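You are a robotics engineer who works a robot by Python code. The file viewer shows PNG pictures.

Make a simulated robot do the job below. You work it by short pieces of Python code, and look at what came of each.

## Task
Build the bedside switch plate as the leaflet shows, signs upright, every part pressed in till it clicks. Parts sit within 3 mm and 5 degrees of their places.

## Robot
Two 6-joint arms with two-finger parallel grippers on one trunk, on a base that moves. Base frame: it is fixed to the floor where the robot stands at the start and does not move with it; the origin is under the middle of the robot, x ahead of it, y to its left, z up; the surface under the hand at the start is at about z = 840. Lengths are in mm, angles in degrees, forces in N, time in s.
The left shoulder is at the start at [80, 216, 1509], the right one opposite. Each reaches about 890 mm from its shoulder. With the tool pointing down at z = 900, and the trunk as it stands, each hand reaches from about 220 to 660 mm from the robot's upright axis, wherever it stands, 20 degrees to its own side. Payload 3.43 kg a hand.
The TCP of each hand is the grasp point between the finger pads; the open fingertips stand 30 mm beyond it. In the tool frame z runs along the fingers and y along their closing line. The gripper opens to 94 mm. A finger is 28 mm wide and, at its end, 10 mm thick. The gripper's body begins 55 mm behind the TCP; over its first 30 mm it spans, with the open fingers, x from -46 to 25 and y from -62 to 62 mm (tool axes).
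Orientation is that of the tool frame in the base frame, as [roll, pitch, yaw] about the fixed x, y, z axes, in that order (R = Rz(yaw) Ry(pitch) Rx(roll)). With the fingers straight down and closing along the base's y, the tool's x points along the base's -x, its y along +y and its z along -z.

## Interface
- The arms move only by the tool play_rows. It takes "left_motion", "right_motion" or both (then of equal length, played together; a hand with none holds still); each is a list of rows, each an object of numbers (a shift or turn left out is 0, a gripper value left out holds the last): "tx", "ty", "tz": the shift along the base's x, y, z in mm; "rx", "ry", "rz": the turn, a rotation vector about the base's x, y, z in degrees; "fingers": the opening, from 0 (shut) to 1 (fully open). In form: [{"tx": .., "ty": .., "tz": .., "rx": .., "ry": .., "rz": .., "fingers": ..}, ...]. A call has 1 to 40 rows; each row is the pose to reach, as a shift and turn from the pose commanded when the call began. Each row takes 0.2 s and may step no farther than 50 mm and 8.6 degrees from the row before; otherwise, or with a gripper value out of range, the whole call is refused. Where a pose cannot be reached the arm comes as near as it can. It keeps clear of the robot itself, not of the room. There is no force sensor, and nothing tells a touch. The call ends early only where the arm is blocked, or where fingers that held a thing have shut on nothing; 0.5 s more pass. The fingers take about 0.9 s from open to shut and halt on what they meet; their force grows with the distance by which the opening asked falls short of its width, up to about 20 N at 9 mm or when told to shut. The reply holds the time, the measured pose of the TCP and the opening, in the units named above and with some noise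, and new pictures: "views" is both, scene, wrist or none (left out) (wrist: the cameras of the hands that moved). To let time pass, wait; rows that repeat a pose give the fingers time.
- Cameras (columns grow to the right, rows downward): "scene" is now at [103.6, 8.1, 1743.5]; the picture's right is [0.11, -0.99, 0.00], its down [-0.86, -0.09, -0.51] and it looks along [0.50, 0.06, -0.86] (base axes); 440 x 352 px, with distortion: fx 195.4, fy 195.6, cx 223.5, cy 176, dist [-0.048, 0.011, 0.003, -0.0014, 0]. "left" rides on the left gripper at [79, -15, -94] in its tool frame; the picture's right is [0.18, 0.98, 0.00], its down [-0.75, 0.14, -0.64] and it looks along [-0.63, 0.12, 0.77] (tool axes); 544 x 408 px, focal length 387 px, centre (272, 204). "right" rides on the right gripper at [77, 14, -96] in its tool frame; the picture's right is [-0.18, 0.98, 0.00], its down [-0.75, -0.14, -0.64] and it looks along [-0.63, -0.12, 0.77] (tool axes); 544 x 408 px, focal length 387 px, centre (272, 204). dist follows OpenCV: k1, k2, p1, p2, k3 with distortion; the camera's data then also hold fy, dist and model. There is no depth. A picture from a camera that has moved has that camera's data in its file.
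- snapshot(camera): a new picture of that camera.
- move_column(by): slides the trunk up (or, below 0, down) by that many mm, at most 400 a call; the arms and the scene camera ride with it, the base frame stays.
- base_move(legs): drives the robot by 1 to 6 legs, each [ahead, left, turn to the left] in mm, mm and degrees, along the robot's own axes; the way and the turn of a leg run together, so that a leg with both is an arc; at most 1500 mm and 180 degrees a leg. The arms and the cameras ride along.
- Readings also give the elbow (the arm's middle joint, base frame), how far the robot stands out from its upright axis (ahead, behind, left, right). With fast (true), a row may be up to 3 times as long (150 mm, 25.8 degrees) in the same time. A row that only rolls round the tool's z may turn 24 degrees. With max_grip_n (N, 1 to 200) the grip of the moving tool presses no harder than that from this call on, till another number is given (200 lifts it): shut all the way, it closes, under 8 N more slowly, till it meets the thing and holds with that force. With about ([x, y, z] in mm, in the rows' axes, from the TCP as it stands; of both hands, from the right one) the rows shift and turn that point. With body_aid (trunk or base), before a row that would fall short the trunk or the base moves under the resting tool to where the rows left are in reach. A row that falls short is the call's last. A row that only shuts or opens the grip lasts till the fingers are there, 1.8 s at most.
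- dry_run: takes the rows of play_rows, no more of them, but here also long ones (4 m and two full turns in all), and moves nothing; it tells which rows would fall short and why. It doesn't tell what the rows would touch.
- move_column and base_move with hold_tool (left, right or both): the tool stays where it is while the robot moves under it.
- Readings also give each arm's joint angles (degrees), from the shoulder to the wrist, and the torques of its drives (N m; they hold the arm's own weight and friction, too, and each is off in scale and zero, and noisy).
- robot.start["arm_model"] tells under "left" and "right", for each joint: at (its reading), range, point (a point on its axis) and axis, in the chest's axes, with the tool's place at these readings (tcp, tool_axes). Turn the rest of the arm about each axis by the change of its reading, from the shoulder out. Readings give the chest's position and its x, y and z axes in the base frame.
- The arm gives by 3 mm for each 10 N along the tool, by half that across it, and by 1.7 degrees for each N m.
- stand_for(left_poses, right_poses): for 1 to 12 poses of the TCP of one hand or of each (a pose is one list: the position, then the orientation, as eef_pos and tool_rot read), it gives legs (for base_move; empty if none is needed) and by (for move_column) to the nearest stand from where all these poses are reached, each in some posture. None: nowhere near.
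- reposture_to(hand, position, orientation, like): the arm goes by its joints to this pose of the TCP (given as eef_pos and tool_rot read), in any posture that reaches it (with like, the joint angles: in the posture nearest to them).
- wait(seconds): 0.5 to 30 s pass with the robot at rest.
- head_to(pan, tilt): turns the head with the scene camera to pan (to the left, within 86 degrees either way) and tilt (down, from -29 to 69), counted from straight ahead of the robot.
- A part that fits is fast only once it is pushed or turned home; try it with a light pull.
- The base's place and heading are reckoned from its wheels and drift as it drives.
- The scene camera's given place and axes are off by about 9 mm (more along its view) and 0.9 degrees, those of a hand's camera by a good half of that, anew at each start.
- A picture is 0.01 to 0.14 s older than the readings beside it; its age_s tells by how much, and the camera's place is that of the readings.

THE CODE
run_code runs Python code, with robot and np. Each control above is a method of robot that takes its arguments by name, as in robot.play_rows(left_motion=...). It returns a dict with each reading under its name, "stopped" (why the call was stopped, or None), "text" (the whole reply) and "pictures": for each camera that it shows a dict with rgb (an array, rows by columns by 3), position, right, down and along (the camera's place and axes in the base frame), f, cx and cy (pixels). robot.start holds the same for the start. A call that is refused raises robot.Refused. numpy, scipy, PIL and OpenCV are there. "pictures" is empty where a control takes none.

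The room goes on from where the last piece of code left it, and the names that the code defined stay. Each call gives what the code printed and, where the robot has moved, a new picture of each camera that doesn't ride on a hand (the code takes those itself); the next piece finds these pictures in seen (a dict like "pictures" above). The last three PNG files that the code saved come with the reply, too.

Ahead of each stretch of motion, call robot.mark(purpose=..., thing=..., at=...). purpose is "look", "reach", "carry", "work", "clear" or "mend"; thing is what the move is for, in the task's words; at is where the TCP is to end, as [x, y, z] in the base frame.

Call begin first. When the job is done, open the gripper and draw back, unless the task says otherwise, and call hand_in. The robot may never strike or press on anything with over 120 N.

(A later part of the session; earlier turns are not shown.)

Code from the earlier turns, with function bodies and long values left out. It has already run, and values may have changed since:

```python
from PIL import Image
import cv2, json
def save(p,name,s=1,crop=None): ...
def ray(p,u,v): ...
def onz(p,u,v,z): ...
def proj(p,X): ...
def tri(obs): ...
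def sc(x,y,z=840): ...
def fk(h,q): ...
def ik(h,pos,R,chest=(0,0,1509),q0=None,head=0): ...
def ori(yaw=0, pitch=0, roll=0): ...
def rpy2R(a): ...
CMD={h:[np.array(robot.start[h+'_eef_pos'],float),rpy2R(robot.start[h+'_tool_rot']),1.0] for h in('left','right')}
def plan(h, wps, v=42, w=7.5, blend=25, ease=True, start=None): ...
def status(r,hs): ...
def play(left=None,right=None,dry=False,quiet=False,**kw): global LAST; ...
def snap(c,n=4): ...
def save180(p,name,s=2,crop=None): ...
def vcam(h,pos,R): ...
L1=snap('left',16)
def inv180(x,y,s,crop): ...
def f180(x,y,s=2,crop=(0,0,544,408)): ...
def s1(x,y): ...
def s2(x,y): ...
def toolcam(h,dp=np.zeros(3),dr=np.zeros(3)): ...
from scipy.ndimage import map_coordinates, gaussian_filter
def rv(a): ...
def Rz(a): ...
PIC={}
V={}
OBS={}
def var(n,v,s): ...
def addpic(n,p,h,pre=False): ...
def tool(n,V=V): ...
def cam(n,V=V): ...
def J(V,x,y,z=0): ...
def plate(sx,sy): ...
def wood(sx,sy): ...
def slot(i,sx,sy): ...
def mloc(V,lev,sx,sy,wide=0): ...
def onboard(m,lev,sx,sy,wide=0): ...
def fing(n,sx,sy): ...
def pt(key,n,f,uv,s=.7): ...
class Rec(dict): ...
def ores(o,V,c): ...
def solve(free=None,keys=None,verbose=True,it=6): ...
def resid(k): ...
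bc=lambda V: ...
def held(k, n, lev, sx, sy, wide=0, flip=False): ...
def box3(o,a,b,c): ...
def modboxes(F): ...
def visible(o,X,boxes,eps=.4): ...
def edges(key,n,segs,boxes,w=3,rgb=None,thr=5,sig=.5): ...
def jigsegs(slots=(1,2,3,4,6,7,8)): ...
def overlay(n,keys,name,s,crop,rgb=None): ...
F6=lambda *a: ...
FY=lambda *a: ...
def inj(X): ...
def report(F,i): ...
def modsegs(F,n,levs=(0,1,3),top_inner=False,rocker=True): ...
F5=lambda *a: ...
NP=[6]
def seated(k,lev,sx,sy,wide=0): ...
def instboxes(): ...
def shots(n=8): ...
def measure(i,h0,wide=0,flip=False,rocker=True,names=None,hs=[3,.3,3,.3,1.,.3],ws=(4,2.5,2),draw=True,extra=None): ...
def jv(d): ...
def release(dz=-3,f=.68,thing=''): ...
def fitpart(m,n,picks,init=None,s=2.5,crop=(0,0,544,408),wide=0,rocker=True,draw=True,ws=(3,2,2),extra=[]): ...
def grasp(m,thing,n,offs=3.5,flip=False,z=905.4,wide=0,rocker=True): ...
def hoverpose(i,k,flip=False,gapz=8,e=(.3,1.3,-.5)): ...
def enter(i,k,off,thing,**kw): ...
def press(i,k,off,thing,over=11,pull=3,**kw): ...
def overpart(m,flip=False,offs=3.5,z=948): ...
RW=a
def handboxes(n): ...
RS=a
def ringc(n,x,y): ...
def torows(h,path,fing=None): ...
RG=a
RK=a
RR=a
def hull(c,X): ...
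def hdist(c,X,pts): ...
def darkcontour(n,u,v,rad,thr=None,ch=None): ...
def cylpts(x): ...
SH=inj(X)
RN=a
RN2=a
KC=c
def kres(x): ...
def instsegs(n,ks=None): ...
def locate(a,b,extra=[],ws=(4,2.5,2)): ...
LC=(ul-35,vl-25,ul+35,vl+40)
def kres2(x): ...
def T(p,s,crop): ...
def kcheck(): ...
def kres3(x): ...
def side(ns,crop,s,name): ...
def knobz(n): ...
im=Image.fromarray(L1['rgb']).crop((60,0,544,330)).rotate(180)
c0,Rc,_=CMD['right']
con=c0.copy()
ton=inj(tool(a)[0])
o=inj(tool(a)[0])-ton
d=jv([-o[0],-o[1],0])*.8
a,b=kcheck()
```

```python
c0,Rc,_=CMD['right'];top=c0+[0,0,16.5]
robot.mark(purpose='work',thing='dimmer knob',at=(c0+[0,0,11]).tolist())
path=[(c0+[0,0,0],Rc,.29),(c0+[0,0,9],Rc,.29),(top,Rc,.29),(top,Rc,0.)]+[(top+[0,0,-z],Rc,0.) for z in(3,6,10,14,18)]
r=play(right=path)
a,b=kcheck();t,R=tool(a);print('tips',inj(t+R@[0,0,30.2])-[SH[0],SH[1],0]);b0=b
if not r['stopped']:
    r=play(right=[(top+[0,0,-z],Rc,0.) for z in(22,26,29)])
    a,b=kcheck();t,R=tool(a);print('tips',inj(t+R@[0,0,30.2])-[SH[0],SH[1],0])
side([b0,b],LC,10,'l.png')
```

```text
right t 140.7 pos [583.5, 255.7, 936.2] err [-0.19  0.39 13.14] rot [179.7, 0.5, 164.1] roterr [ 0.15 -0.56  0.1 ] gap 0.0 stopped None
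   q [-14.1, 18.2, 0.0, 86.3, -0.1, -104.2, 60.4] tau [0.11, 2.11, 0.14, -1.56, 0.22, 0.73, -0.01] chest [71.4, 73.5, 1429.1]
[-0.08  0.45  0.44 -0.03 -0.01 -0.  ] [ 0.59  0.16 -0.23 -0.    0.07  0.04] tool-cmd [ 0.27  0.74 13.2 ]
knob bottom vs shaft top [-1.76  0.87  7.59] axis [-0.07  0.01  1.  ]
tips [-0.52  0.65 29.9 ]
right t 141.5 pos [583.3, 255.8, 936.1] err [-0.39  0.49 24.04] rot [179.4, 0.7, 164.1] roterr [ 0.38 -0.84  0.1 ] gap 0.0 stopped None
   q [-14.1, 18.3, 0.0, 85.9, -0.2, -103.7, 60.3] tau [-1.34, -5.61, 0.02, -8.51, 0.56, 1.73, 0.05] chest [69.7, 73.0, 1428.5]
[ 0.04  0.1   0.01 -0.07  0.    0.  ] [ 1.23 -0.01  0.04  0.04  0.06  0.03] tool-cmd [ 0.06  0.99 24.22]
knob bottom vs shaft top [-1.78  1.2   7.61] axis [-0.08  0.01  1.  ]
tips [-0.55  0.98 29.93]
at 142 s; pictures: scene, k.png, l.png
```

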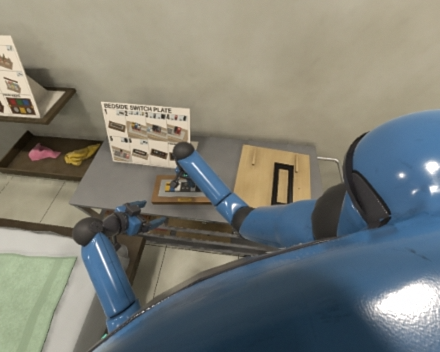

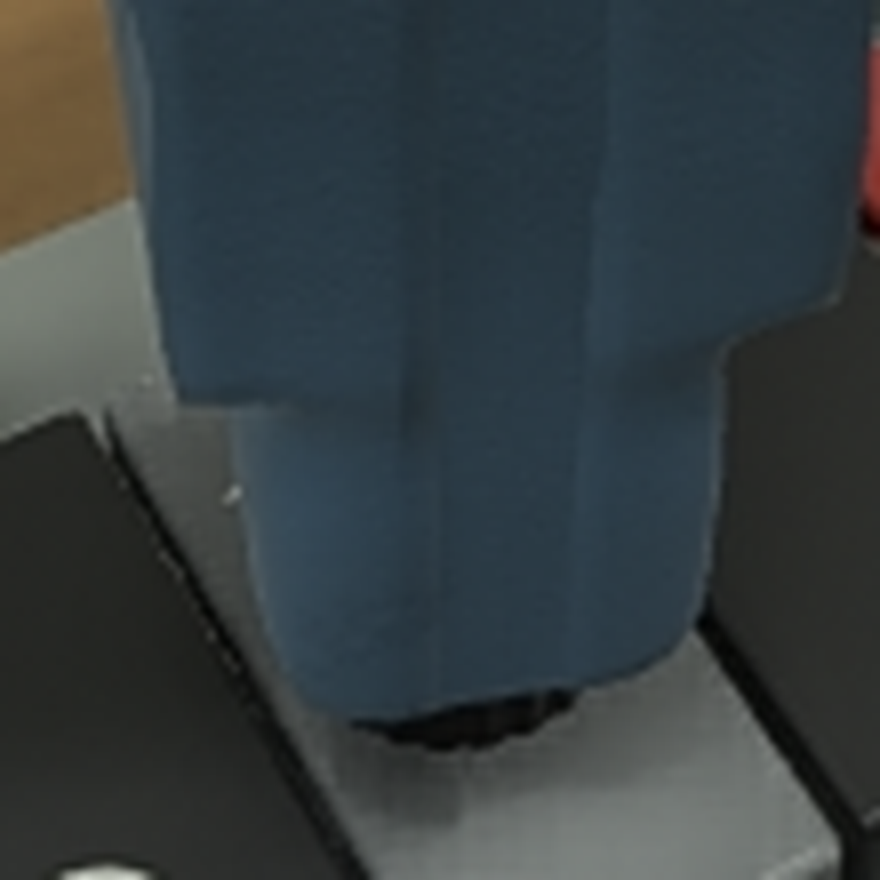

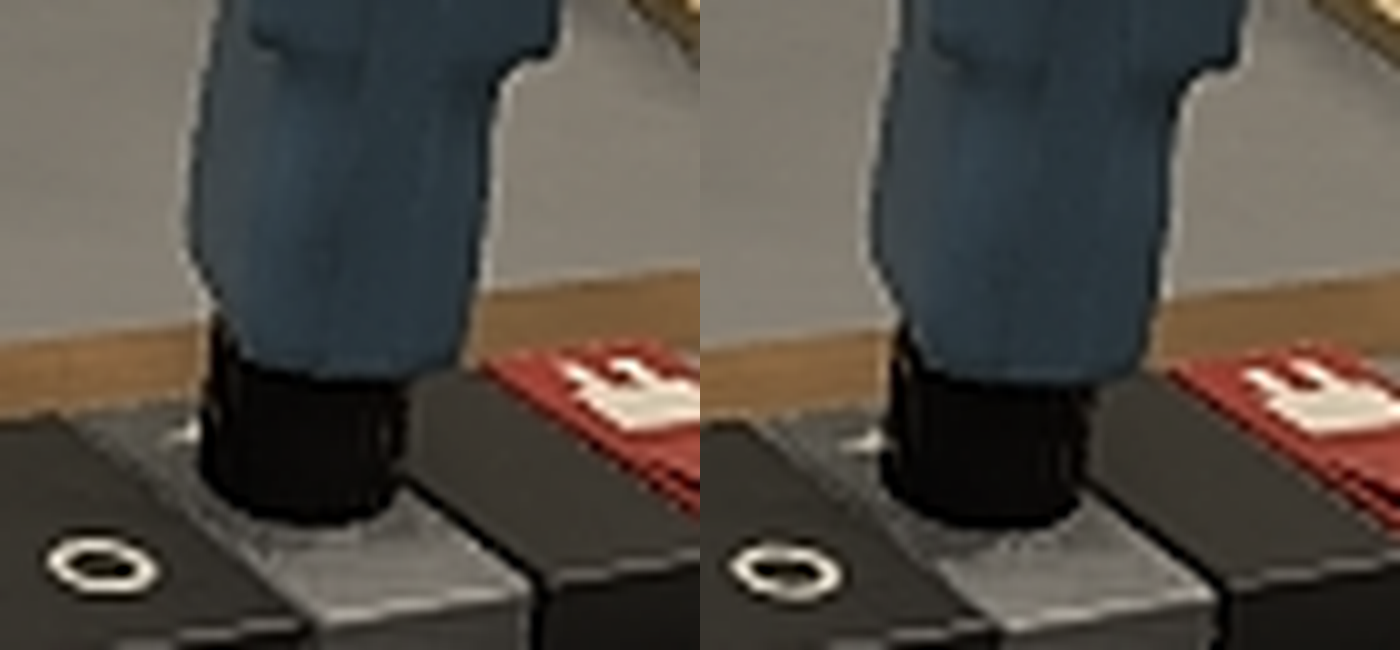

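```python
c0,Rc,_=CMD['right'];gk=top+[0,0,-15.5]
robot.mark(purpose='work',thing='dimmer knob',at=gk.tolist())
path=[(top+[0,0,-z],Rc,0.) for z in(20,10,1)]+[(top+[0,0,-1],Rc,.29),(top+[0,0,-9],Rc,.29),(gk,Rc,.29),(gk,Rc,0.)]
r=play(right=path)
a,b=kcheck();t,R=tool(a);print('tips',inj(t+R@[0,0,30.2])-[SH[0],SH[1],0]);a0,b0=a,b
r=play(right=[(gk+[0,0,2],Rc,0.),(gk+[0,0,3],Rc,0.)])
a,b=kcheck();t,R=tool(a);print('tips',inj(t+R@[0,0,30.2])-[SH[0],SH[1],0])
side([a0,a],KC,6,'k.png');side([b0,b],LC,10,'l.png')
```

```text
right t 143.9 pos [583.6, 255.5, 925.0] err [-0.09  0.19 -0.56] rot [-179.8, 0.1, 164.1] roterr [-0.22 -0.04  0.1 ] gap 17.5 stopped None
   q [-14.1, 17.9, 0.0, 85.2, -0.1, -103.2, 60.4] tau [-0.34, 13.49, 0.16, 6.69, 0.1, 0.22, 0.04] chest [76.4, 76.6, 1428.4]
[ 0.37  0.33  0.23 -0.03 -0.    0.01] [ 0.8  -0.24  0.06  0.01  0.05 -0.05] tool-cmd [0.73 0.58 0.12]
knob bottom vs shaft top [-1.56  0.49 -2.97] axis [-0.06  0.02  1.  ]
tips [-0.32  0.27 19.32]
right t 144.8 pos [584.5, 255.0, 929.0] err [ 0.81 -0.31  0.44] rot [-179.9, 0.2, 164.1] roterr [-0.15 -0.16  0.1 ] gap 17.5 stopped None
   q [-14.2, 17.8, 0.0, 85.9, -0.2, -103.7, 60.4] tau [-0.84, 13.06, 0.05, 6.6, 0.32, -0.29, 0.06] chest [76.2, 76.5, 1428.4]
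[-0.47  0.88  0.03 -0.01  0.   -0.02] [ 0.74 -0.24  0.09  0.    0.02 -0.04] tool-cmd [0.2  0.35 0.3 ]
knob bottom vs shaft top [-2.01  0.35  0.19] axis [-0.06  0.02  1.  ]
tips [-0.78  0.13 22.5 ]
at 145 s; pictures: scene, k.png, l.png
```

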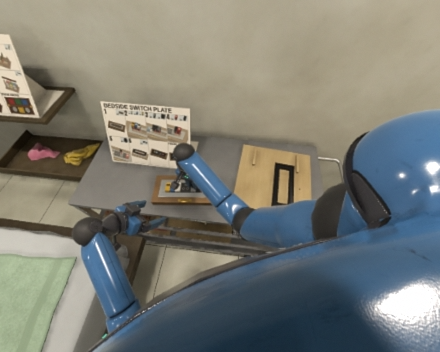

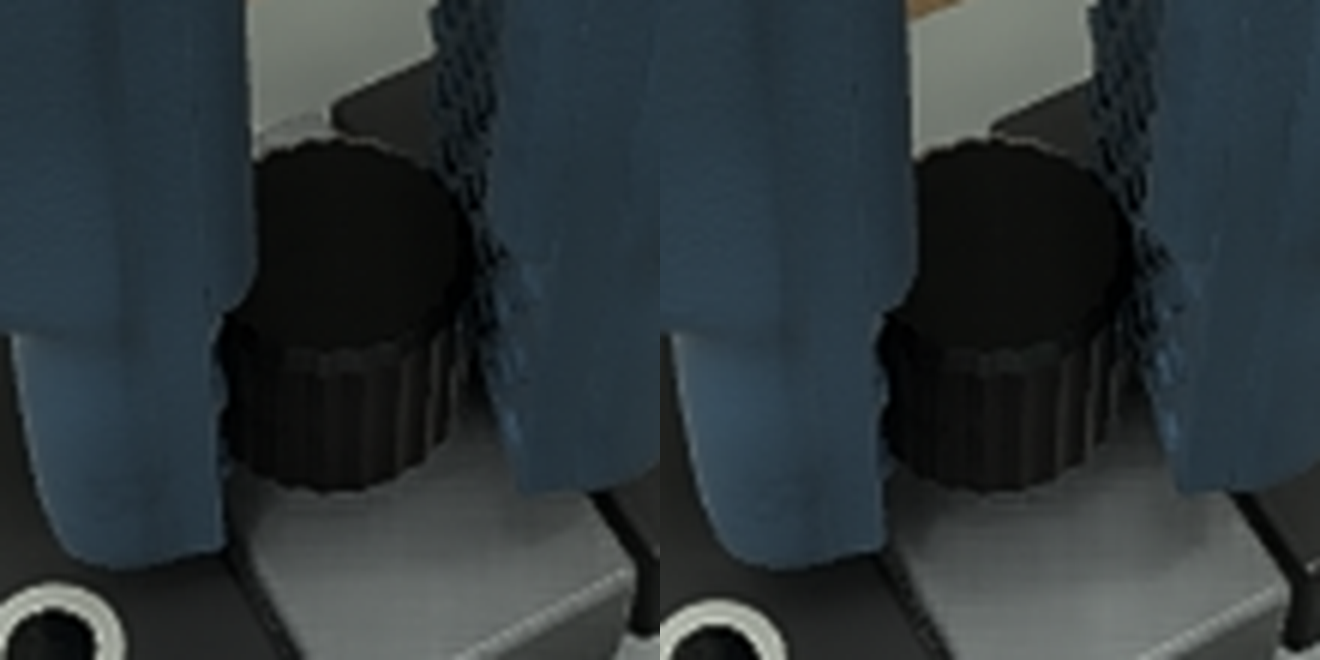

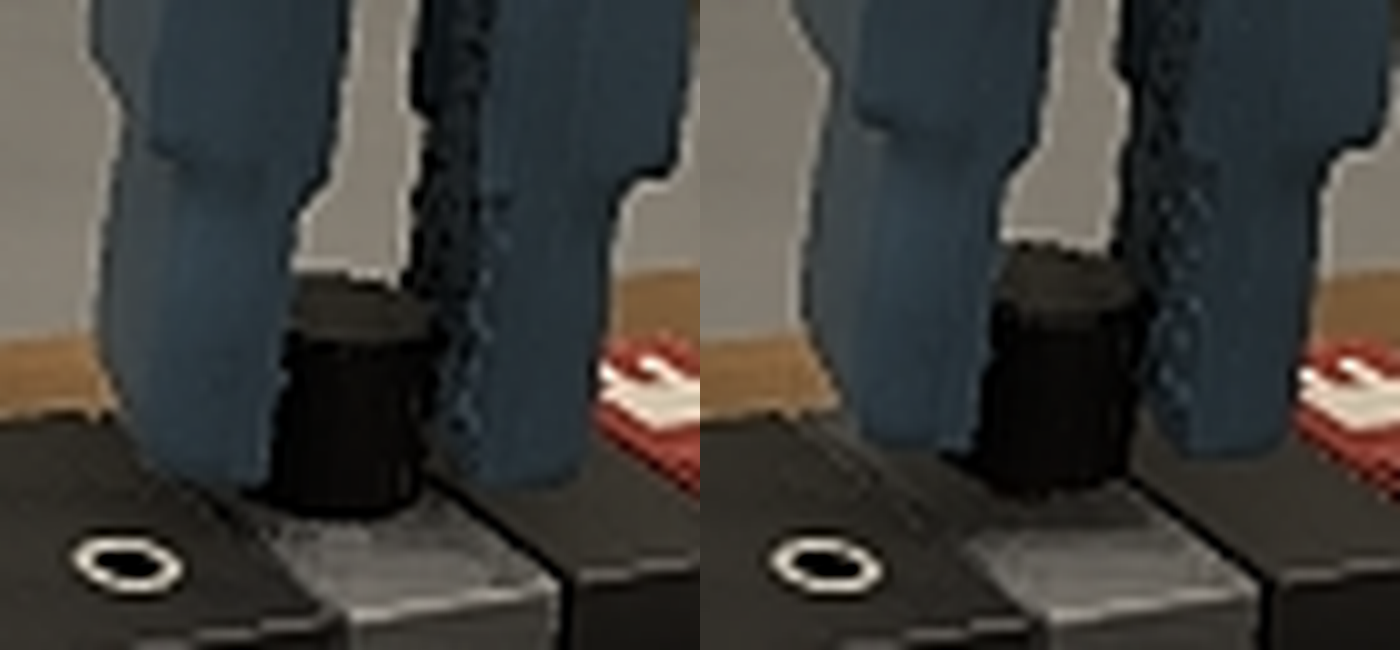

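```python
c0,Rc,_=CMD['right'];con=c0.copy();ton=inj(tool(a)[0])
robot.mark(purpose='mend',thing='dimmer knob',at=(c0+[0,0,-3]).tolist())
r=play(right=[(c0+[0,0,z],Rc,0.) for z in(6,16,25,28,23,14,9,7.5)])
a,b=shots();locate(a,b);o=inj(tool(a)[0])-ton;print(o)
assert np.abs(o[:2]).max()<2
d=jv([-o[0]+.2,-o[1],0])*.7
robot.mark(purpose='work',thing='dimmer knob',at=(c0+d+[0,0,-3]).tolist())
r=play(right=[(con+d+[0,0,z],Rc,0.) for z in(6,4,1.5,-1,-4,-7,-9)])
a,b=kcheck();print(inj(tool(a)[0])-ton);a1,b1=a,b
side([a0,a],KC,6,'k.png');side([b0,b],LC,10,'l.png')
```

```text
right t 146.7 pos [584.1, 255.6, 936.2] err [0.41 0.29 0.14] rot [-179.8, 0.1, 164.1] roterr [-0.22 -0.04  0.1 ] gap 17.5 stopped None
   q [-14.1, 18.1, 0.0, 86.7, -0.1, -105.0, 60.3] tau [-0.09, 14.12, 0.17, 6.84, 0.07, 0.09, 0.0] chest [76.4, 76.7, 1428.4]
[-0.02  0.29 -0.78 -0.03  0.05  0.  ] [ 0.72 -0.25  0.1   0.01  0.04 -0.03] tool-cmd [ 0.81  0.6  -0.23]
[0.62 0.23 6.98]
right t 148.2 pos [583.8, 256.7, 925.5] err [0.4  1.56 5.94] rot [179.9, 0.3, 164.1] roterr [ 0.01 -0.32  0.1 ] gap 17.5 stopped None
   q [-14.1, 17.7, 0.0, 85.4, -0.1, -102.8, 60.4] tau [-0.51, 7.93, 0.03, 2.43, 0.4, -0.2, -0.02] chest [74.3, 75.7, 1427.9]
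[ 0.09 -0.46  0.39 -0.08  0.   -0.01] [ 0.43  0.06 -0.22  0.01  0.07  0.  ] tool-cmd [0.7  0.73 6.29]
knob bottom vs shaft top [-1.72  0.58 -2.81] axis [-0.07  0.02  1.  ]
[ 0.22  0.2  -3.  ]
at 148 s; pictures: scene, k.png, l.png
```

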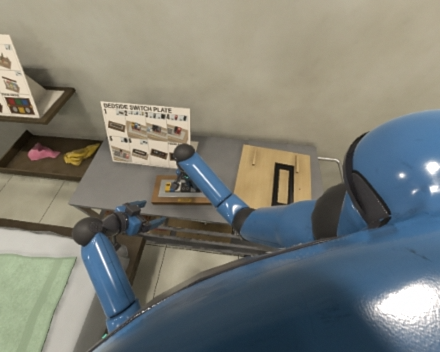

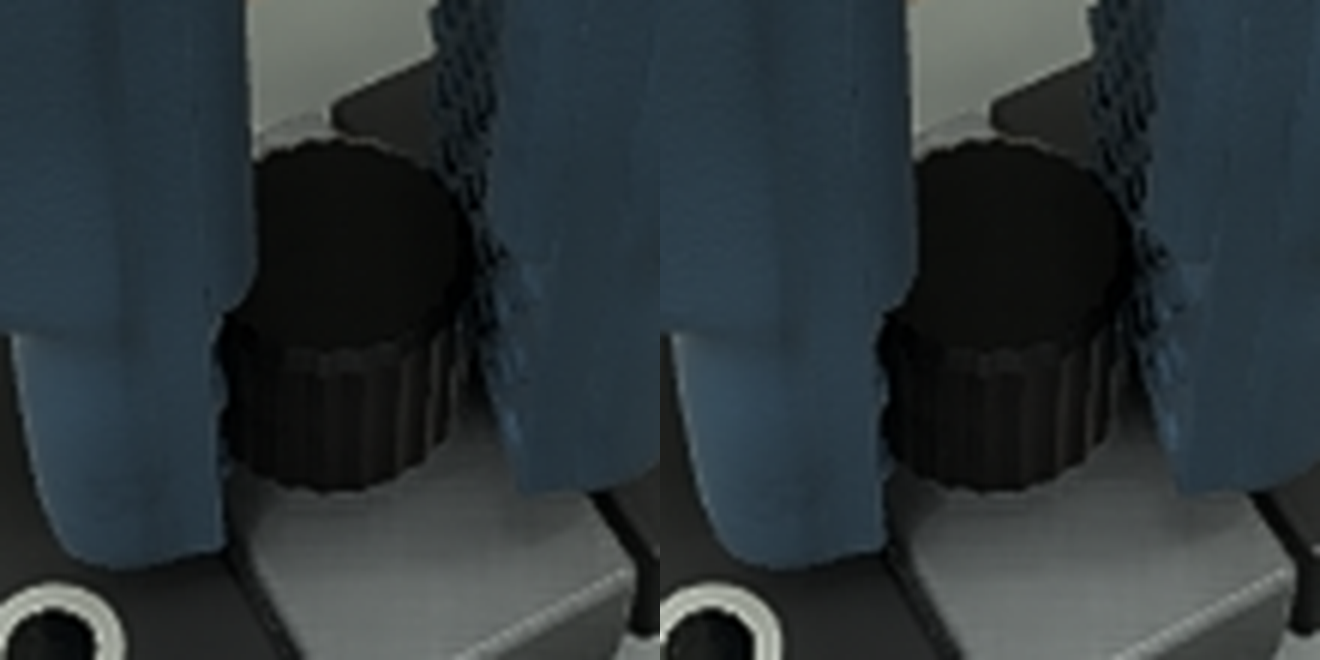

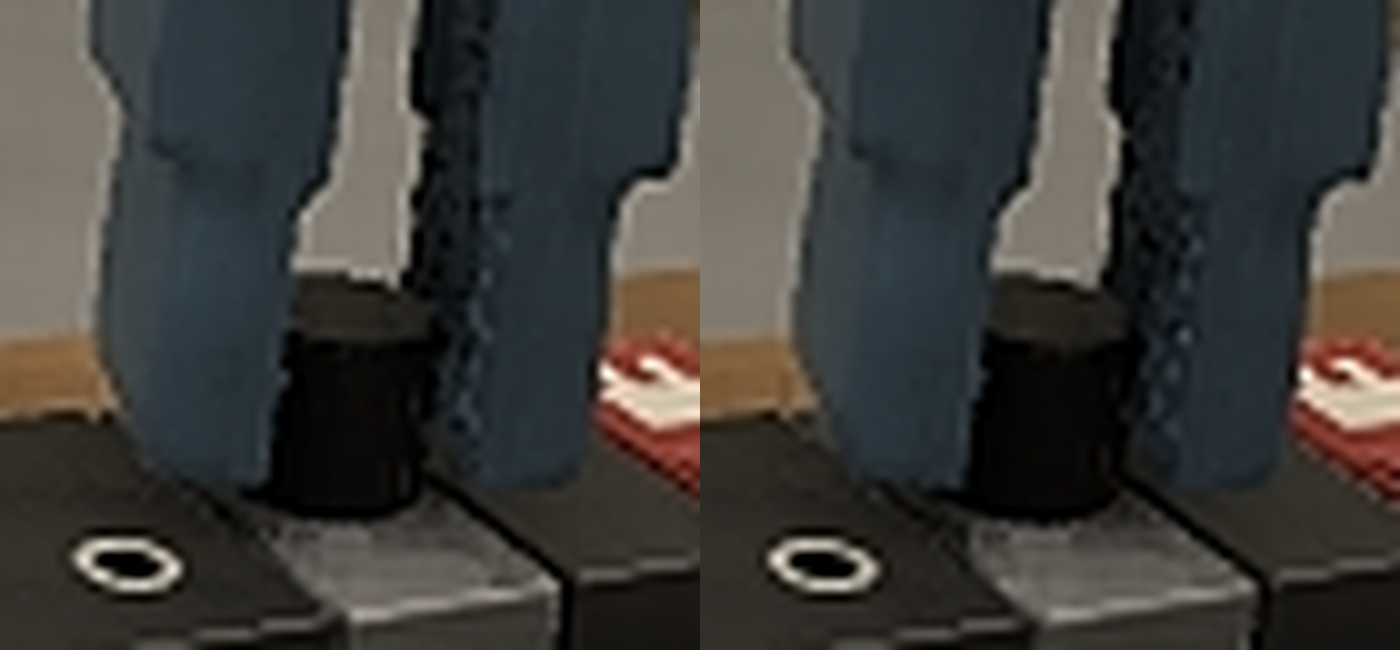

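```python
c0,Rc,_=CMD['right'];zseat=inj(tool(a)[0])[2];cz=c0+[0,0,6.2]
r=play(right=[(c0+[0,0,z],Rc,0.) for z in(2,4,5.5,6.5,7.2)])
a,b=shots();locate(a,b);print('rise',inj(tool(a)[0])[2]-zseat)
side([a1,a],KC,6,'k.png')
```

```text
right t 149.9 pos [584.0, 256.9, 925.5] err [ 0.6   1.76 -1.26] rot [-179.9, 0.0, 164.1] roterr [-0.1   0.03  0.1 ] gap 17.5 stopped None
   q [-14.2, 17.7, 0.0, 85.6, -0.1, -103.3, 60.4] tau [-0.92, 14.6, 0.07, 7.85, 0.36, -0.19, 0.07] chest [77.4, 76.5, 1429.4]
[ 0.1  -0.57 -0.05 -0.13  0.03  0.01] [ 0.04  0.17 -0.18  0.07  0.1  -0.09] tool-cmd [ 0.85  0.88 -0.82]
rise 0.08972373970027547
at 150 s; pictures: scene, k.png
```

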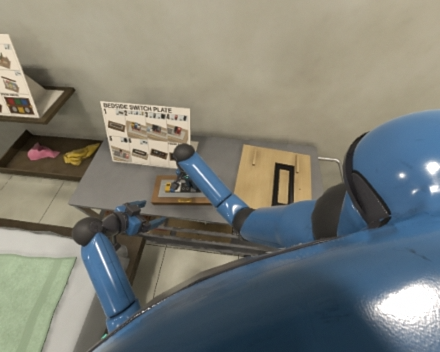

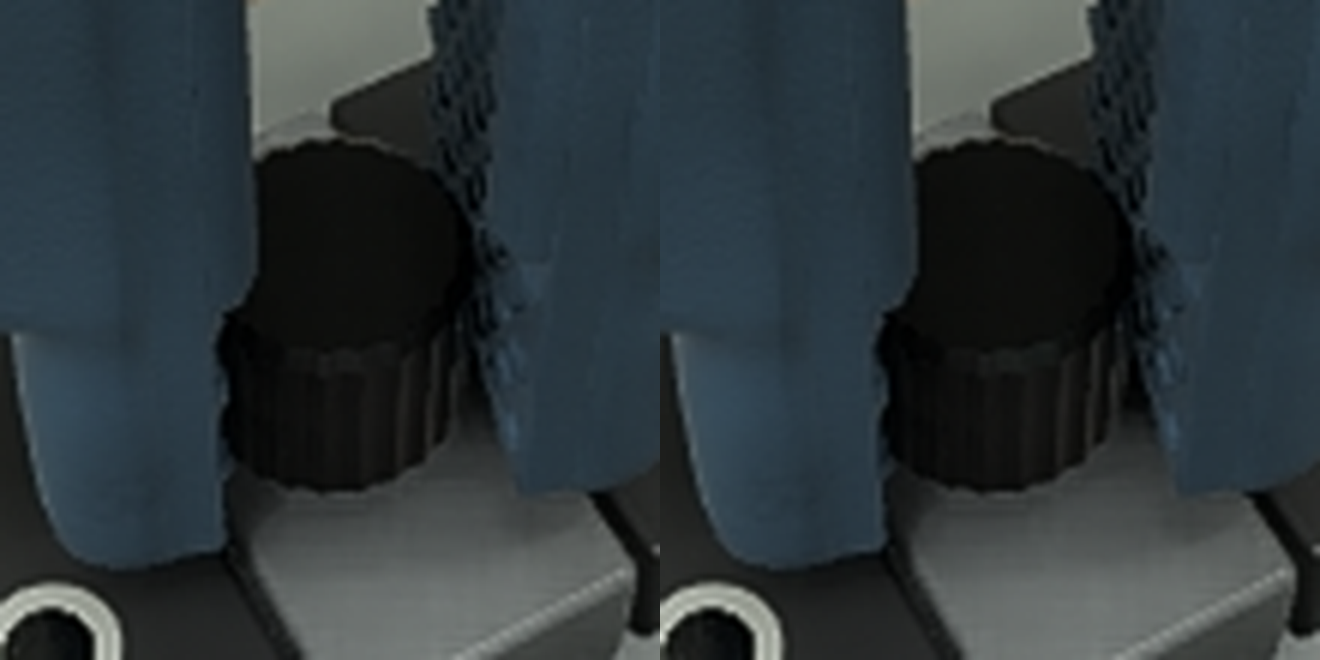

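```python
def shift(n,ref):
    out=[]
    for (y0,y1,x0,x1) in((5,110,400,520),(125,175,215,262)):
        A=gaussian_filter(PIC[ref]['p']['rgb'][y0:y1,x0:x1].mean(2),1).astype(np.float32);B=gaussian_filter(PIC[n]['p']['rgb'][y0:y1,x0:x1].mean(2),1).astype(np.float32)
        W=np.eye(2,3,dtype=np.float32);_,W=cv2.findTransformECC(A,B,W,cv2.MOTION_TRANSLATION,(3,200,1e-7),None,1);out+=W[:,2].tolist()
    return np.array(out)
for i in range(49,NP[0]+1): print(i,shift('L%d'%i,'L50'),'give',(tool('R%d'%i)[0]-PIC['R%d'%i]['p']['cmd'][0]).round(1))
```

```text
49 [ 0.33 -0.12 -0.92 10.67] give [ 1.   0.4 -0.1]
50 [ 0. -0. -0.  0.] give [ 0.7  0.2 -0. ]
51 [ 1.41 -0.25  1.98 -0.87] give [0.4 0.4 7.7]
52 [-0.02 -0.63  0.73 -2.11] give [0.6 0.6 0.2]
53 [ 0.01 -0.08  0.79 -1.84] give [0.8 0.5 0.8]
54 [-0.01 -0.1   8.31  6.33] give [-0.   0.5  0.2]
55 [ 2.74 -1.09 12.09  6.3 ] give [ 0.1  0.6 16.7]
56 [-0.19 -0.07 -1.21 -3.29] give [0.2 0.5 0.4]
57 [ 0.16 -0.42 -1.19 -1.08] give [0.4 0.4 1.1]
58 [-0.02 -0.07 -2.02  0.16] give [ 1.  -0.5  0.1]
59 [-0.07 -0.09 -2.34  6.09] give [ 0.9 -0.2  0.5]
60 [ 0.33 -0.29 -0.55 -3.03] give [0.6 0.3 1.4]
61 [ 2.58 -1.04 11.87  6.27] give [ 0.3  0.7 13.2]
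62 [ 3.69 -1.89 13.21  6.02] give [ 0.1  1.  24.2]
63 [ 0.14 -0.31 -0.3  -2.9 ] give [0.7 0.6 0.1]
64 [ 0.33 -0.54 -0.74 -1.56] give [0.2 0.4 0.3]
65 [ 0.02 -0.13 -1.42  4.97] give [ 0.8  0.6 -0.2]
66 [ 0.62 -0.55 -0.23 -3.1 ] give [0.7 0.7 6.3]
67 [-0.31  0.05 -1.22 -3.61] give [ 0.9  0.9 -0.8]
at 150 s; pictures: none, as the robot has not moved
```

```python
a,b=shots();locate(a,b);print('rise',inj(tool(a)[0])[2]-zseat,shift(b,'L50')[:2])
def rshift(n,ref):
    A=gaussian_filter(PIC[ref]['p']['rgb'][5:100,60:500].mean(2),1).astype(np.float32);B=gaussian_filter(PIC[n]['p']['rgb'][5:100,60:500].mean(2),1).astype(np.float32)
    W=np.eye(2,3,dtype=np.float32);_,W=cv2.findTransformECC(A,B,W,cv2.MOTION_AFFINE,(3,200,1e-7),None,1);return 'height change %.2f mm'%((1-W[0,0])*135)
print(rshift(a,a1),rshift('R64','R63'))
```

```text
[ 0.1  -0.57 -0.05 -0.13  0.03  0.01] [ 0.06  0.17 -0.19  0.07  0.1  -0.09] tool-cmd [ 0.85  0.88 -0.81]
rise 0.09017791996086544 [-0.31  0.06]
height change -0.07 mm height change 2.57 mm
at 150 s; pictures: none, as the robot has not moved
```

```python
c0,Rc,_=CMD['right']
r=play(right=[(c0+[0,0,.25],Rc,0.),(c0+[0,0,.5],Rc,0.)])
a,b=shots();locate(a,b);print('rise',inj(tool(a)[0])[2]-zseat,shift(b,'L50')[:2],rshift(a,a1))
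```

```text
right t 151.2 pos [583.9, 255.6, 927.5] err [0.5  0.46 0.24] rot [180.0, 0.1, 164.2] roterr [-0.03 -0.1   0.2 ] gap 17.5 stopped None
   q [-14.2, 17.6, 0.0, 86.0, -0.1, -103.5, 60.4] tau [-0.48, 11.42, -0.03, 6.08, 0.32, -0.45, 0.02] chest [75.4, 77.0, 1428.6]
[-0.7  -0.4  -0.09 -0.1   0.04 -0.02] [ 0.42 -0.31 -0.52  0.01  0.1   0.02] tool-cmd [0.4  0.62 0.75]
rise 2.150273861039068 [0.03 0.08] height change 1.61 mm
at 151 s; pictures: scene
```

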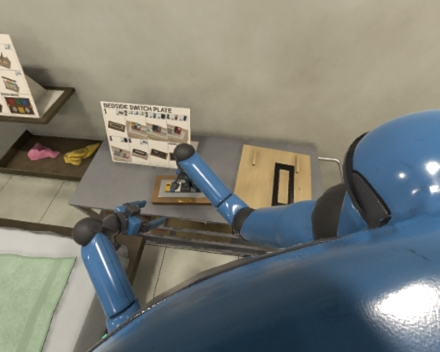

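```python
c0,Rc,_=CMD['right'];ton=inj(tool(a)[0]);seat=cz.copy()
robot.mark(purpose='mend',thing='dimmer knob',at=seat.tolist())
r=play(right=[(seat+[0,0,z],Rc,0.) for z in(8,19,28,31,26,17,12,10.3)])
a,b=shots();locate(a,b);o=inj(tool(a)[0])-inj(tool(a1)[0]);print(o)
assert np.abs(o[:2]).max()<1
robot.mark(purpose='work',thing='dimmer knob',at=seat.tolist())
r=play(right=[(seat+[0,0,z],Rc,0.) for z in(8.8,6.8,4.3,1.8,-1.2,-4.2,-6.4)])
a,b=shots();locate(a,b);print('rise',inj(tool(a)[0])[2]-zseat,rshift(a,a1));a2=a
assert abs(inj(tool(a)[0])[2]-zseat)<.5
z2=inj(tool(a)[0])[2]-zseat
r=play(right=[(seat+[0,0,z+min(z2,0)],Rc,0.) for z in(-4.2,-2.2,-.8,.1,.65)])
a,b=shots();locate(a,b);print('rise',inj(tool(a)[0])[2]-zseat,shift(b,'L50')[:2],rshift(a,a2))
side([a1,a],KC,6,'k.png')
```

```text
right t 153.1 pos [583.1, 254.6, 936.7] err [-0.3  -0.54  0.64] rot [-179.8, 0.0, 164.1] roterr [-0.19  0.05  0.1 ] gap 17.5 stopped None
   q [-14.2, 17.8, 0.0, 87.2, -0.1, -105.1, 60.4] tau [-0.17, 13.58, -0.05, 6.22, 0.06, 0.1, 0.01] chest [75.2, 77.0, 1428.6]
[-0.05  0.46 -0.54 -0.03  0.01  0.03] [ 0.46 -0.25 -0.5   0.02  0.1   0.02] tool-cmd [-0.39 -0.12 -0.05]
[-1.13 -0.81 10.16]
Traceback (most recent call last):
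  File "code76", line 6, in <module>
    assert np.abs(o[:2]).max()<1
           ^^^^^^^^^^^^^^^^^^^^^
AssertionError
at 153 s; pictures: scene
```

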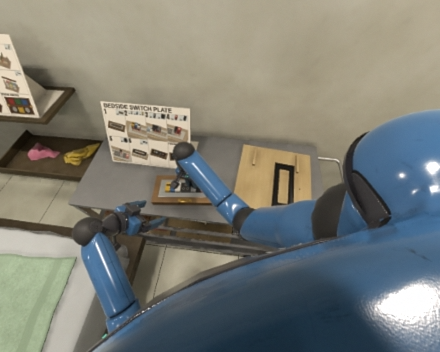

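```python
seat=seat+jv([-o[0],-o[1],0])*.75
robot.mark(purpose='work',thing='dimmer knob',at=seat.tolist())
r=play(right=[(seat+[0,0,z],Rc,0.) for z in(8.8,6.8,4.3,1.8,-1.2,-4.2,-6.4)])
a,b=shots();locate(a,b);print('rise',inj(tool(a)[0])[2]-zseat,rshift(a,a1));a2=a
assert abs(inj(tool(a)[0])[2]-zseat)<.5
r=play(right=[(seat+[0,0,z],Rc,0.) for z in(-4.2,-2.2,-.8,0,.45)])
a,b=shots();locate(a,b);print('rise',inj(tool(a)[0])[2]-zseat,shift(b,'L50')[:2],rshift(a,a2))
side([a1,a],KC,6,'k.png')
```

```text
right t 154.7 pos [583.9, 254.7, 925.1] err [-0.32 -1.08  5.74] rot [-179.9, 0.2, 164.1] roterr [-0.15 -0.16  0.1 ] gap 17.5 stopped None
   q [-14.2, 17.9, 0.0, 84.9, -0.2, -102.9, 60.4] tau [-1.01, 8.36, 0.25, 2.06, 0.4, 0.53, 0.03] chest [73.7, 75.0, 1428.1]
[ 0.06  0.53 -0.47 -0.05  0.    0.04] [ 0.29  0.51 -0.46  0.06  0.13  0.04] tool-cmd [0.04 0.08 6.36]
rise -0.1353861417602502 height change -0.04 mm
right t 155.8 pos [583.9, 254.6, 925.1] err [-0.32 -1.18 -1.11] rot [-179.9, 0.1, 164.1] roterr [-0.12 -0.07  0.1 ] gap 17.5 stopped None
   q [-14.2, 17.7, 0.0, 85.5, -0.2, -103.2, 60.4] tau [-1.23, 12.77, 0.13, 6.73, 0.52, -0.55, 0.02] chest [75.9, 75.9, 1428.7]
[ 0.1   0.58 -0.44 -0.06  0.    0.05] [ 0.65  0.25 -0.29  0.01  0.11  0.04] tool-cmd [ 0.07  0.04 -0.46]
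rise -0.10529708579178987 [-0.2  -0.24] height change -0.05 mm
at 156 s; pictures: scene, k.png
```

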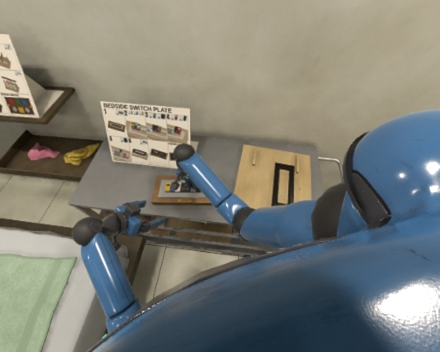

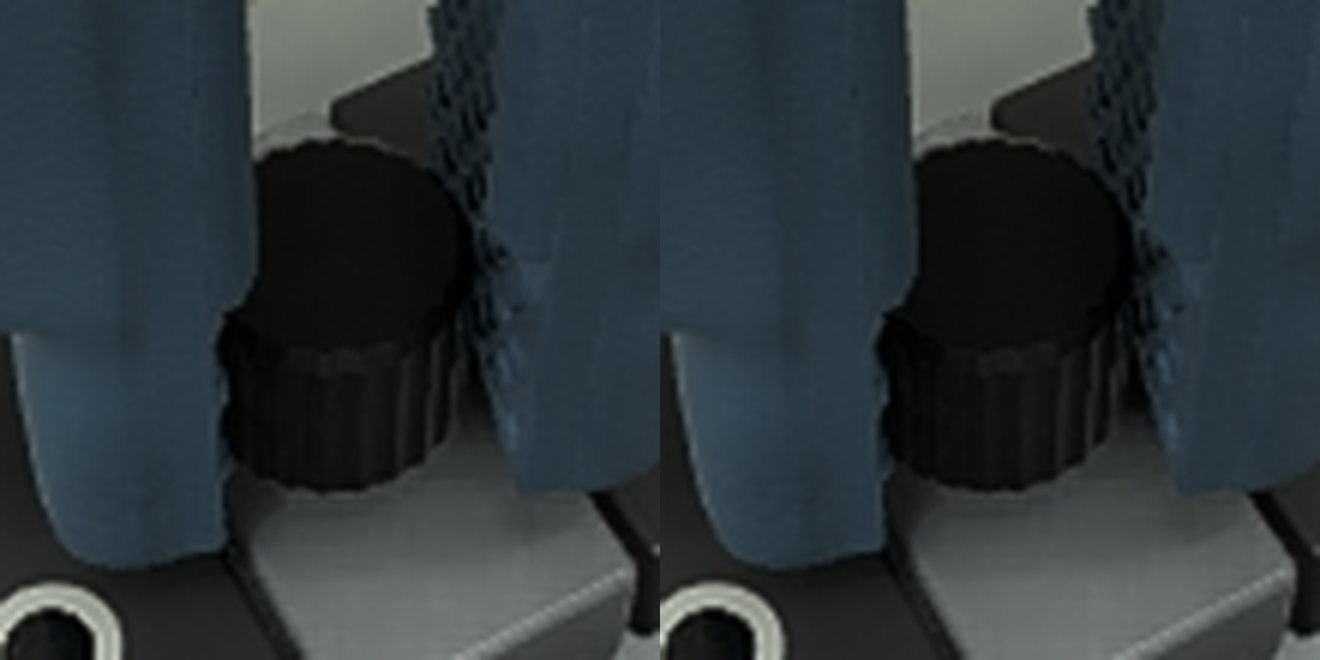

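```python
var('fd',[43.5,121.5,23,93,9],[3,3,3,3,2]);var('frame',[630,-170,81],[20,20,10])
def floc(V,lev,sx,sy):
    d=V['fd'];return np.array([[sx*d[0],sy*d[1],d[4]],[sx*d[0],sy*d[1],0],[sx*d[2],sy*d[3],d[4]],[sx*d[2],sy*d[3],0]][lev])
def fboard(lev,sx,sy): return lambda V:np.r_[V['frame'][:2],V['board']]+Rz(V['frame'][2])@floc(V,lev,sx,sy)
def fsegs(F,n):
    cs=[(1,1),(1,-1),(-1,-1),(-1,1)];S=[];o=cam(n)['position']
    for lev in range(4):
        for i in range(4):
            a_,b_=F(lev,*cs[i]),F(lev,*cs[(i+1)%4]);mid=(a_(V)+b_(V))/2;nv=mid-F(lev,0,0)(V);fac=nv@(o-mid)*(1 if lev<2 else -1)
            m=(np.array(cs[i])+cs[(i+1)%4])/2
            if (lev%2==0)==(fac<0): S.append((a_,b_,F((lev+2)%4,*m)))
    return S
def fboxes(F):
    d=V['fd'];rx=d[2]/d[0];ry=d[3]/d[1];B=[]
    for x0,x1,y0,y1 in((rx,1,-1,1),(-1,-rx,-1,1),(-1,1,ry,1),(-1,1,-1,-ry)):
        B.append(box3(F(0,x0,y0)(V),F(0,x1,y0)(V),F(0,x0,y1)(V),F(1,x0,y0)(V)))
    return B
OBS['pf']=[]
# frame x = to the left (+y), frame y = toward the robot
for n,x,xy in(('R11',(0,-1,-1),(1252,524)),('R11',(2,1,-1),(1046,663)),('R11',(2,-1,-1),(1229,639)),(RS,(0,-1,1),(685,340)),(RS,(2,1,1),(527,505)),(RS,(1,1,1),(640,617)),(RK,(0,-1,-1),(1128,600)),(RK,(2,1,-1),(1158,930)),(RR,(0,-1,-1),(425,774)),(RN,(2,-1,1),(152,722))): pt('pf',n,fboard(*x),f180(*xy,2.5),2)
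solve(free=['frame','fd'],keys=['pf'],it=12)
FN=['R11',RW,RS,RG,RK,RR,RN,RN2]
for w in(5,3,2):
    for n in FN: edges('ef'+n,n,fsegs(fboard,n),handboxes(n)+fboxes(fboard),w,thr=12)
    solve(free=['frame','fd']+['e'+n for n in FN],keys=['pf']+['ef'+n for n in FN],verbose=w==2)
overlay(RG,['ef'+RG],'a.png',5,(200,140,544,300));save180(PIC[RW]['p'],'b.png',7,(0,40,130,200));save180(PIC['L3']['p'],'c.png',10,(0,30,110,120))
```

```text
rms 0.28 n 20
frame [ 630.39 -166.15   80.31] +- [0.41 0.48 0.27]
fd [ 47.64 126.35  23.    93.13   7.79] +- [0.83 0.6  0.56 0.52 0.78]
rms 0.36 n 1605
frame [ 630.28 -166.53   80.57] +- [0.21 0.2  0.05]
fd [ 48.85 126.67  22.97  93.5    7.27] +- [0.07 0.21 0.06 0.21 0.13]
at 156 s; pictures: a.png, b.png, c.png
```

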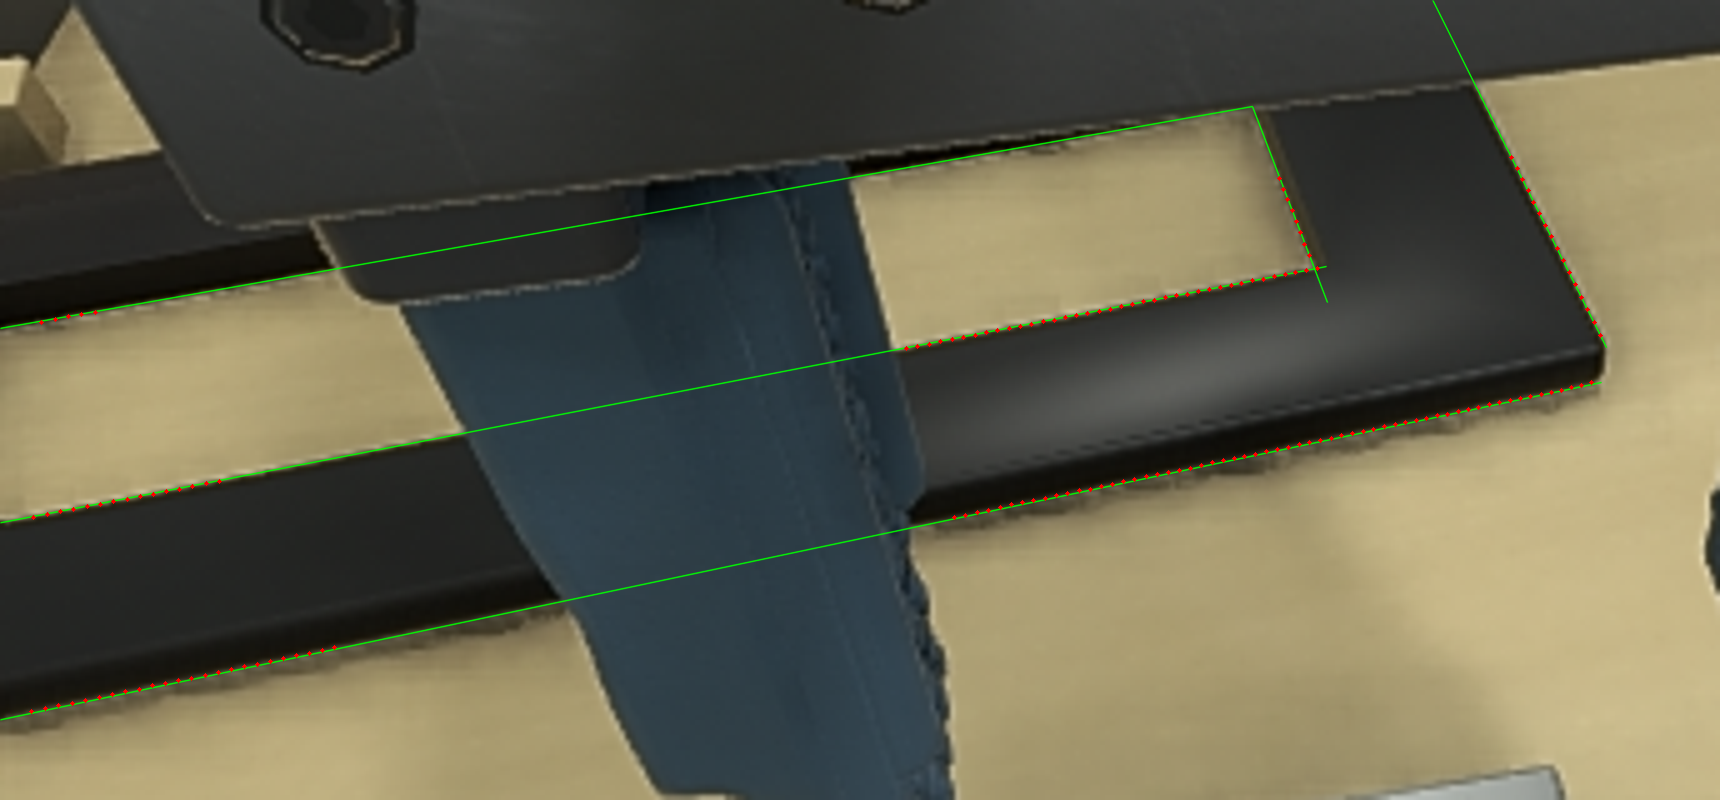

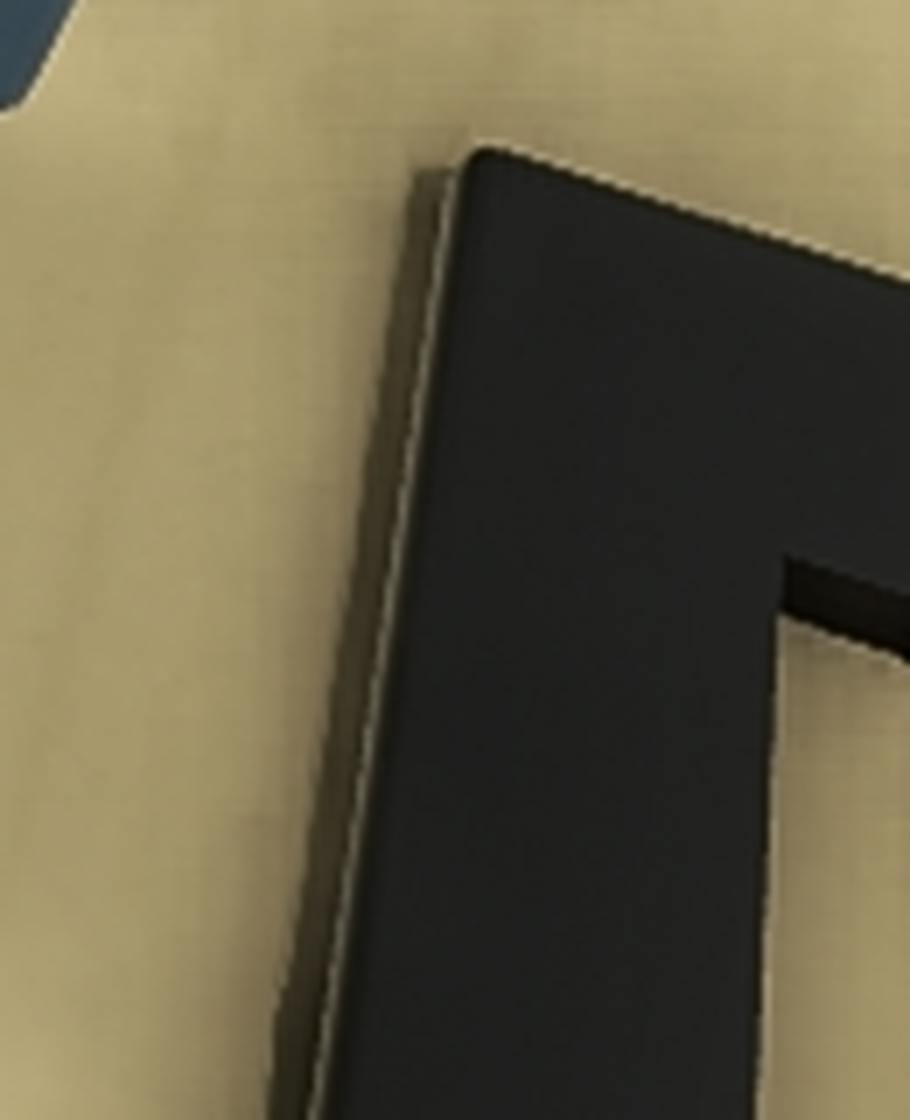

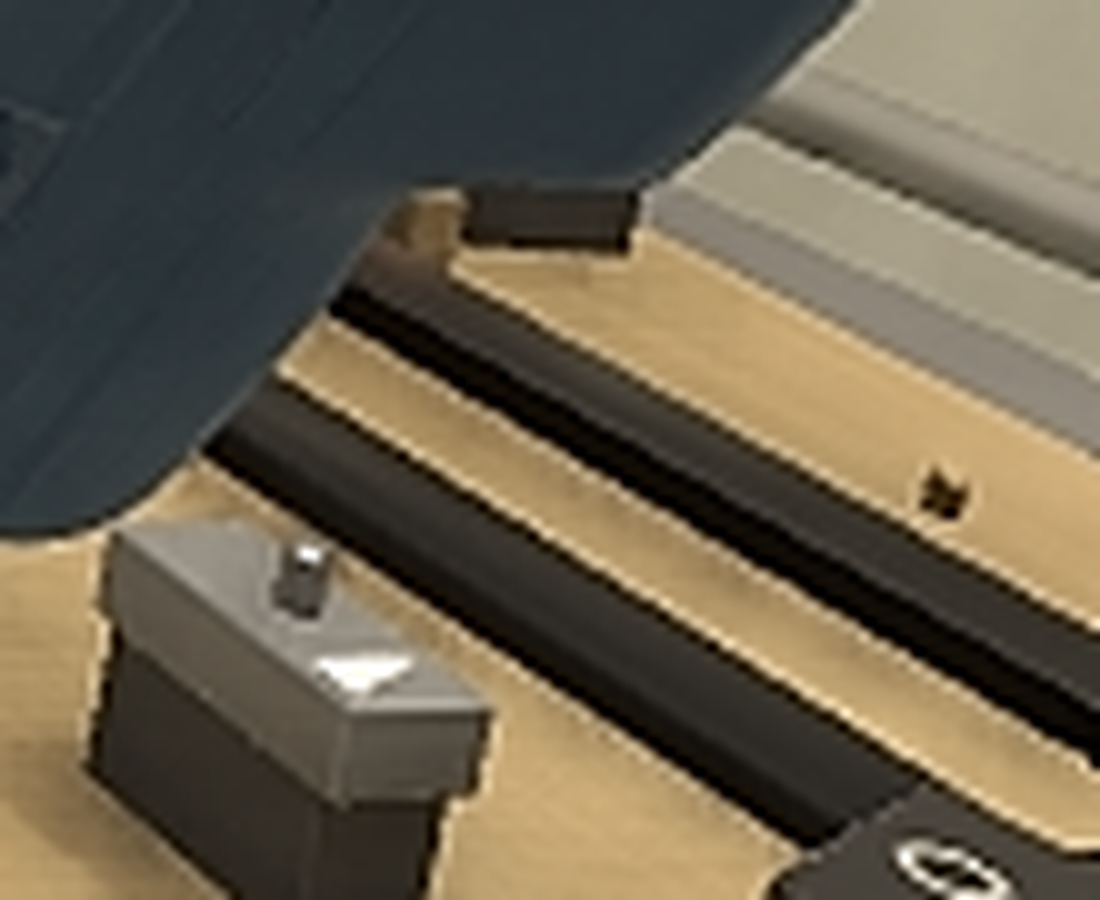

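```python
c0,Rc,_=CMD['right'];c1=seat+[0,0,-1.2]
robot.mark(purpose='clear',thing='dimmer knob',at=c1.tolist())
r=play(right=[(c1,Rc,0.),(c1,Rc,.47)]);Lk=b
a,b=shots();locate(a,b);side([Lk,b],LC,10,'k.png');RK2=a
q=V['frame'];bar=(V['fd'][0]+V['fd'][2])/2
hv=np.r_[q[:2],915]+Rz(q[2])@[bar,0,0];Rg=ori(q[2]-90)
robot.mark(purpose='reach',thing='frame',at=hv.tolist())
r=play(right=plan('right',[(c1+[0,0,30],),([615,40,945],ori(-12)),(hv,Rg)],blend=14))
a,b=shots();RF=a;LF=b
for w in(5,3,2):
    edges('ef'+a,a,fsegs(fboard,a),handboxes(a)+fboxes(fboard),w,thr=12)
    solve(free=['frame','fd']+['e'+n for n in FN+[a]],keys=['pf']+['ef'+n for n in FN+[a]],verbose=w==2)
print(tool(a)[0]-CMD['right'][0],V['e'+a])
overlay(a,['ef'+a],'r.png',2.5,(0,0,544,300));save180(PIC[b]['p'],'l.png',4,(130,0,500,200))
```

```text
right t 157.1 pos [585.1, 255.7, 924.7] err [ 0.88 -0.08  0.14] rot [-179.9, 0.1, 164.1] roterr [-0.12 -0.07  0.1 ] gap 44.3 stopped None
   q [-14.2, 17.8, 0.0, 85.2, -0.1, -103.1, 60.4] tau [-0.27, 13.74, 0.0, 6.61, 0.1, 0.03, 0.03] chest [75.5, 76.0, 1428.9]
[-0.38  0.27  0.23 -0.06  0.01 -0.01] [ 0.66  0.22 -0.27  0.01  0.12  0.05] tool-cmd [0.16 0.15 0.33]
right t 160.1 pos [635.5, -132.3, 915.5] err [-0.66 -1.2   0.5 ] rot [-179.7, -0.3, 170.3] roterr [-0.25  0.35 -0.27] gap 44.3 stopped None
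   q [39.6, 5.5, 0.0, 100.0, -0.2, -105.7, 0.4] tau [-0.91, 9.23, 0.11, 6.83, -0.01, 0.03, 0.11] chest [75.4, 75.9, 1428.9]
rms 0.33 n 2062
frame [ 630.21 -166.6    80.6 ] +- [0.2  0.19 0.05]
fd [ 48.9  126.63  23.01  93.43   7.22] +- [0.07 0.2  0.05 0.2  0.12]
[-0.27 -0.93  0.12] [ 0.4   0.24 -0.07 -0.01 -0.06 -0.09]
at 160 s; pictures: scene, k.png, r.png, l.png
```

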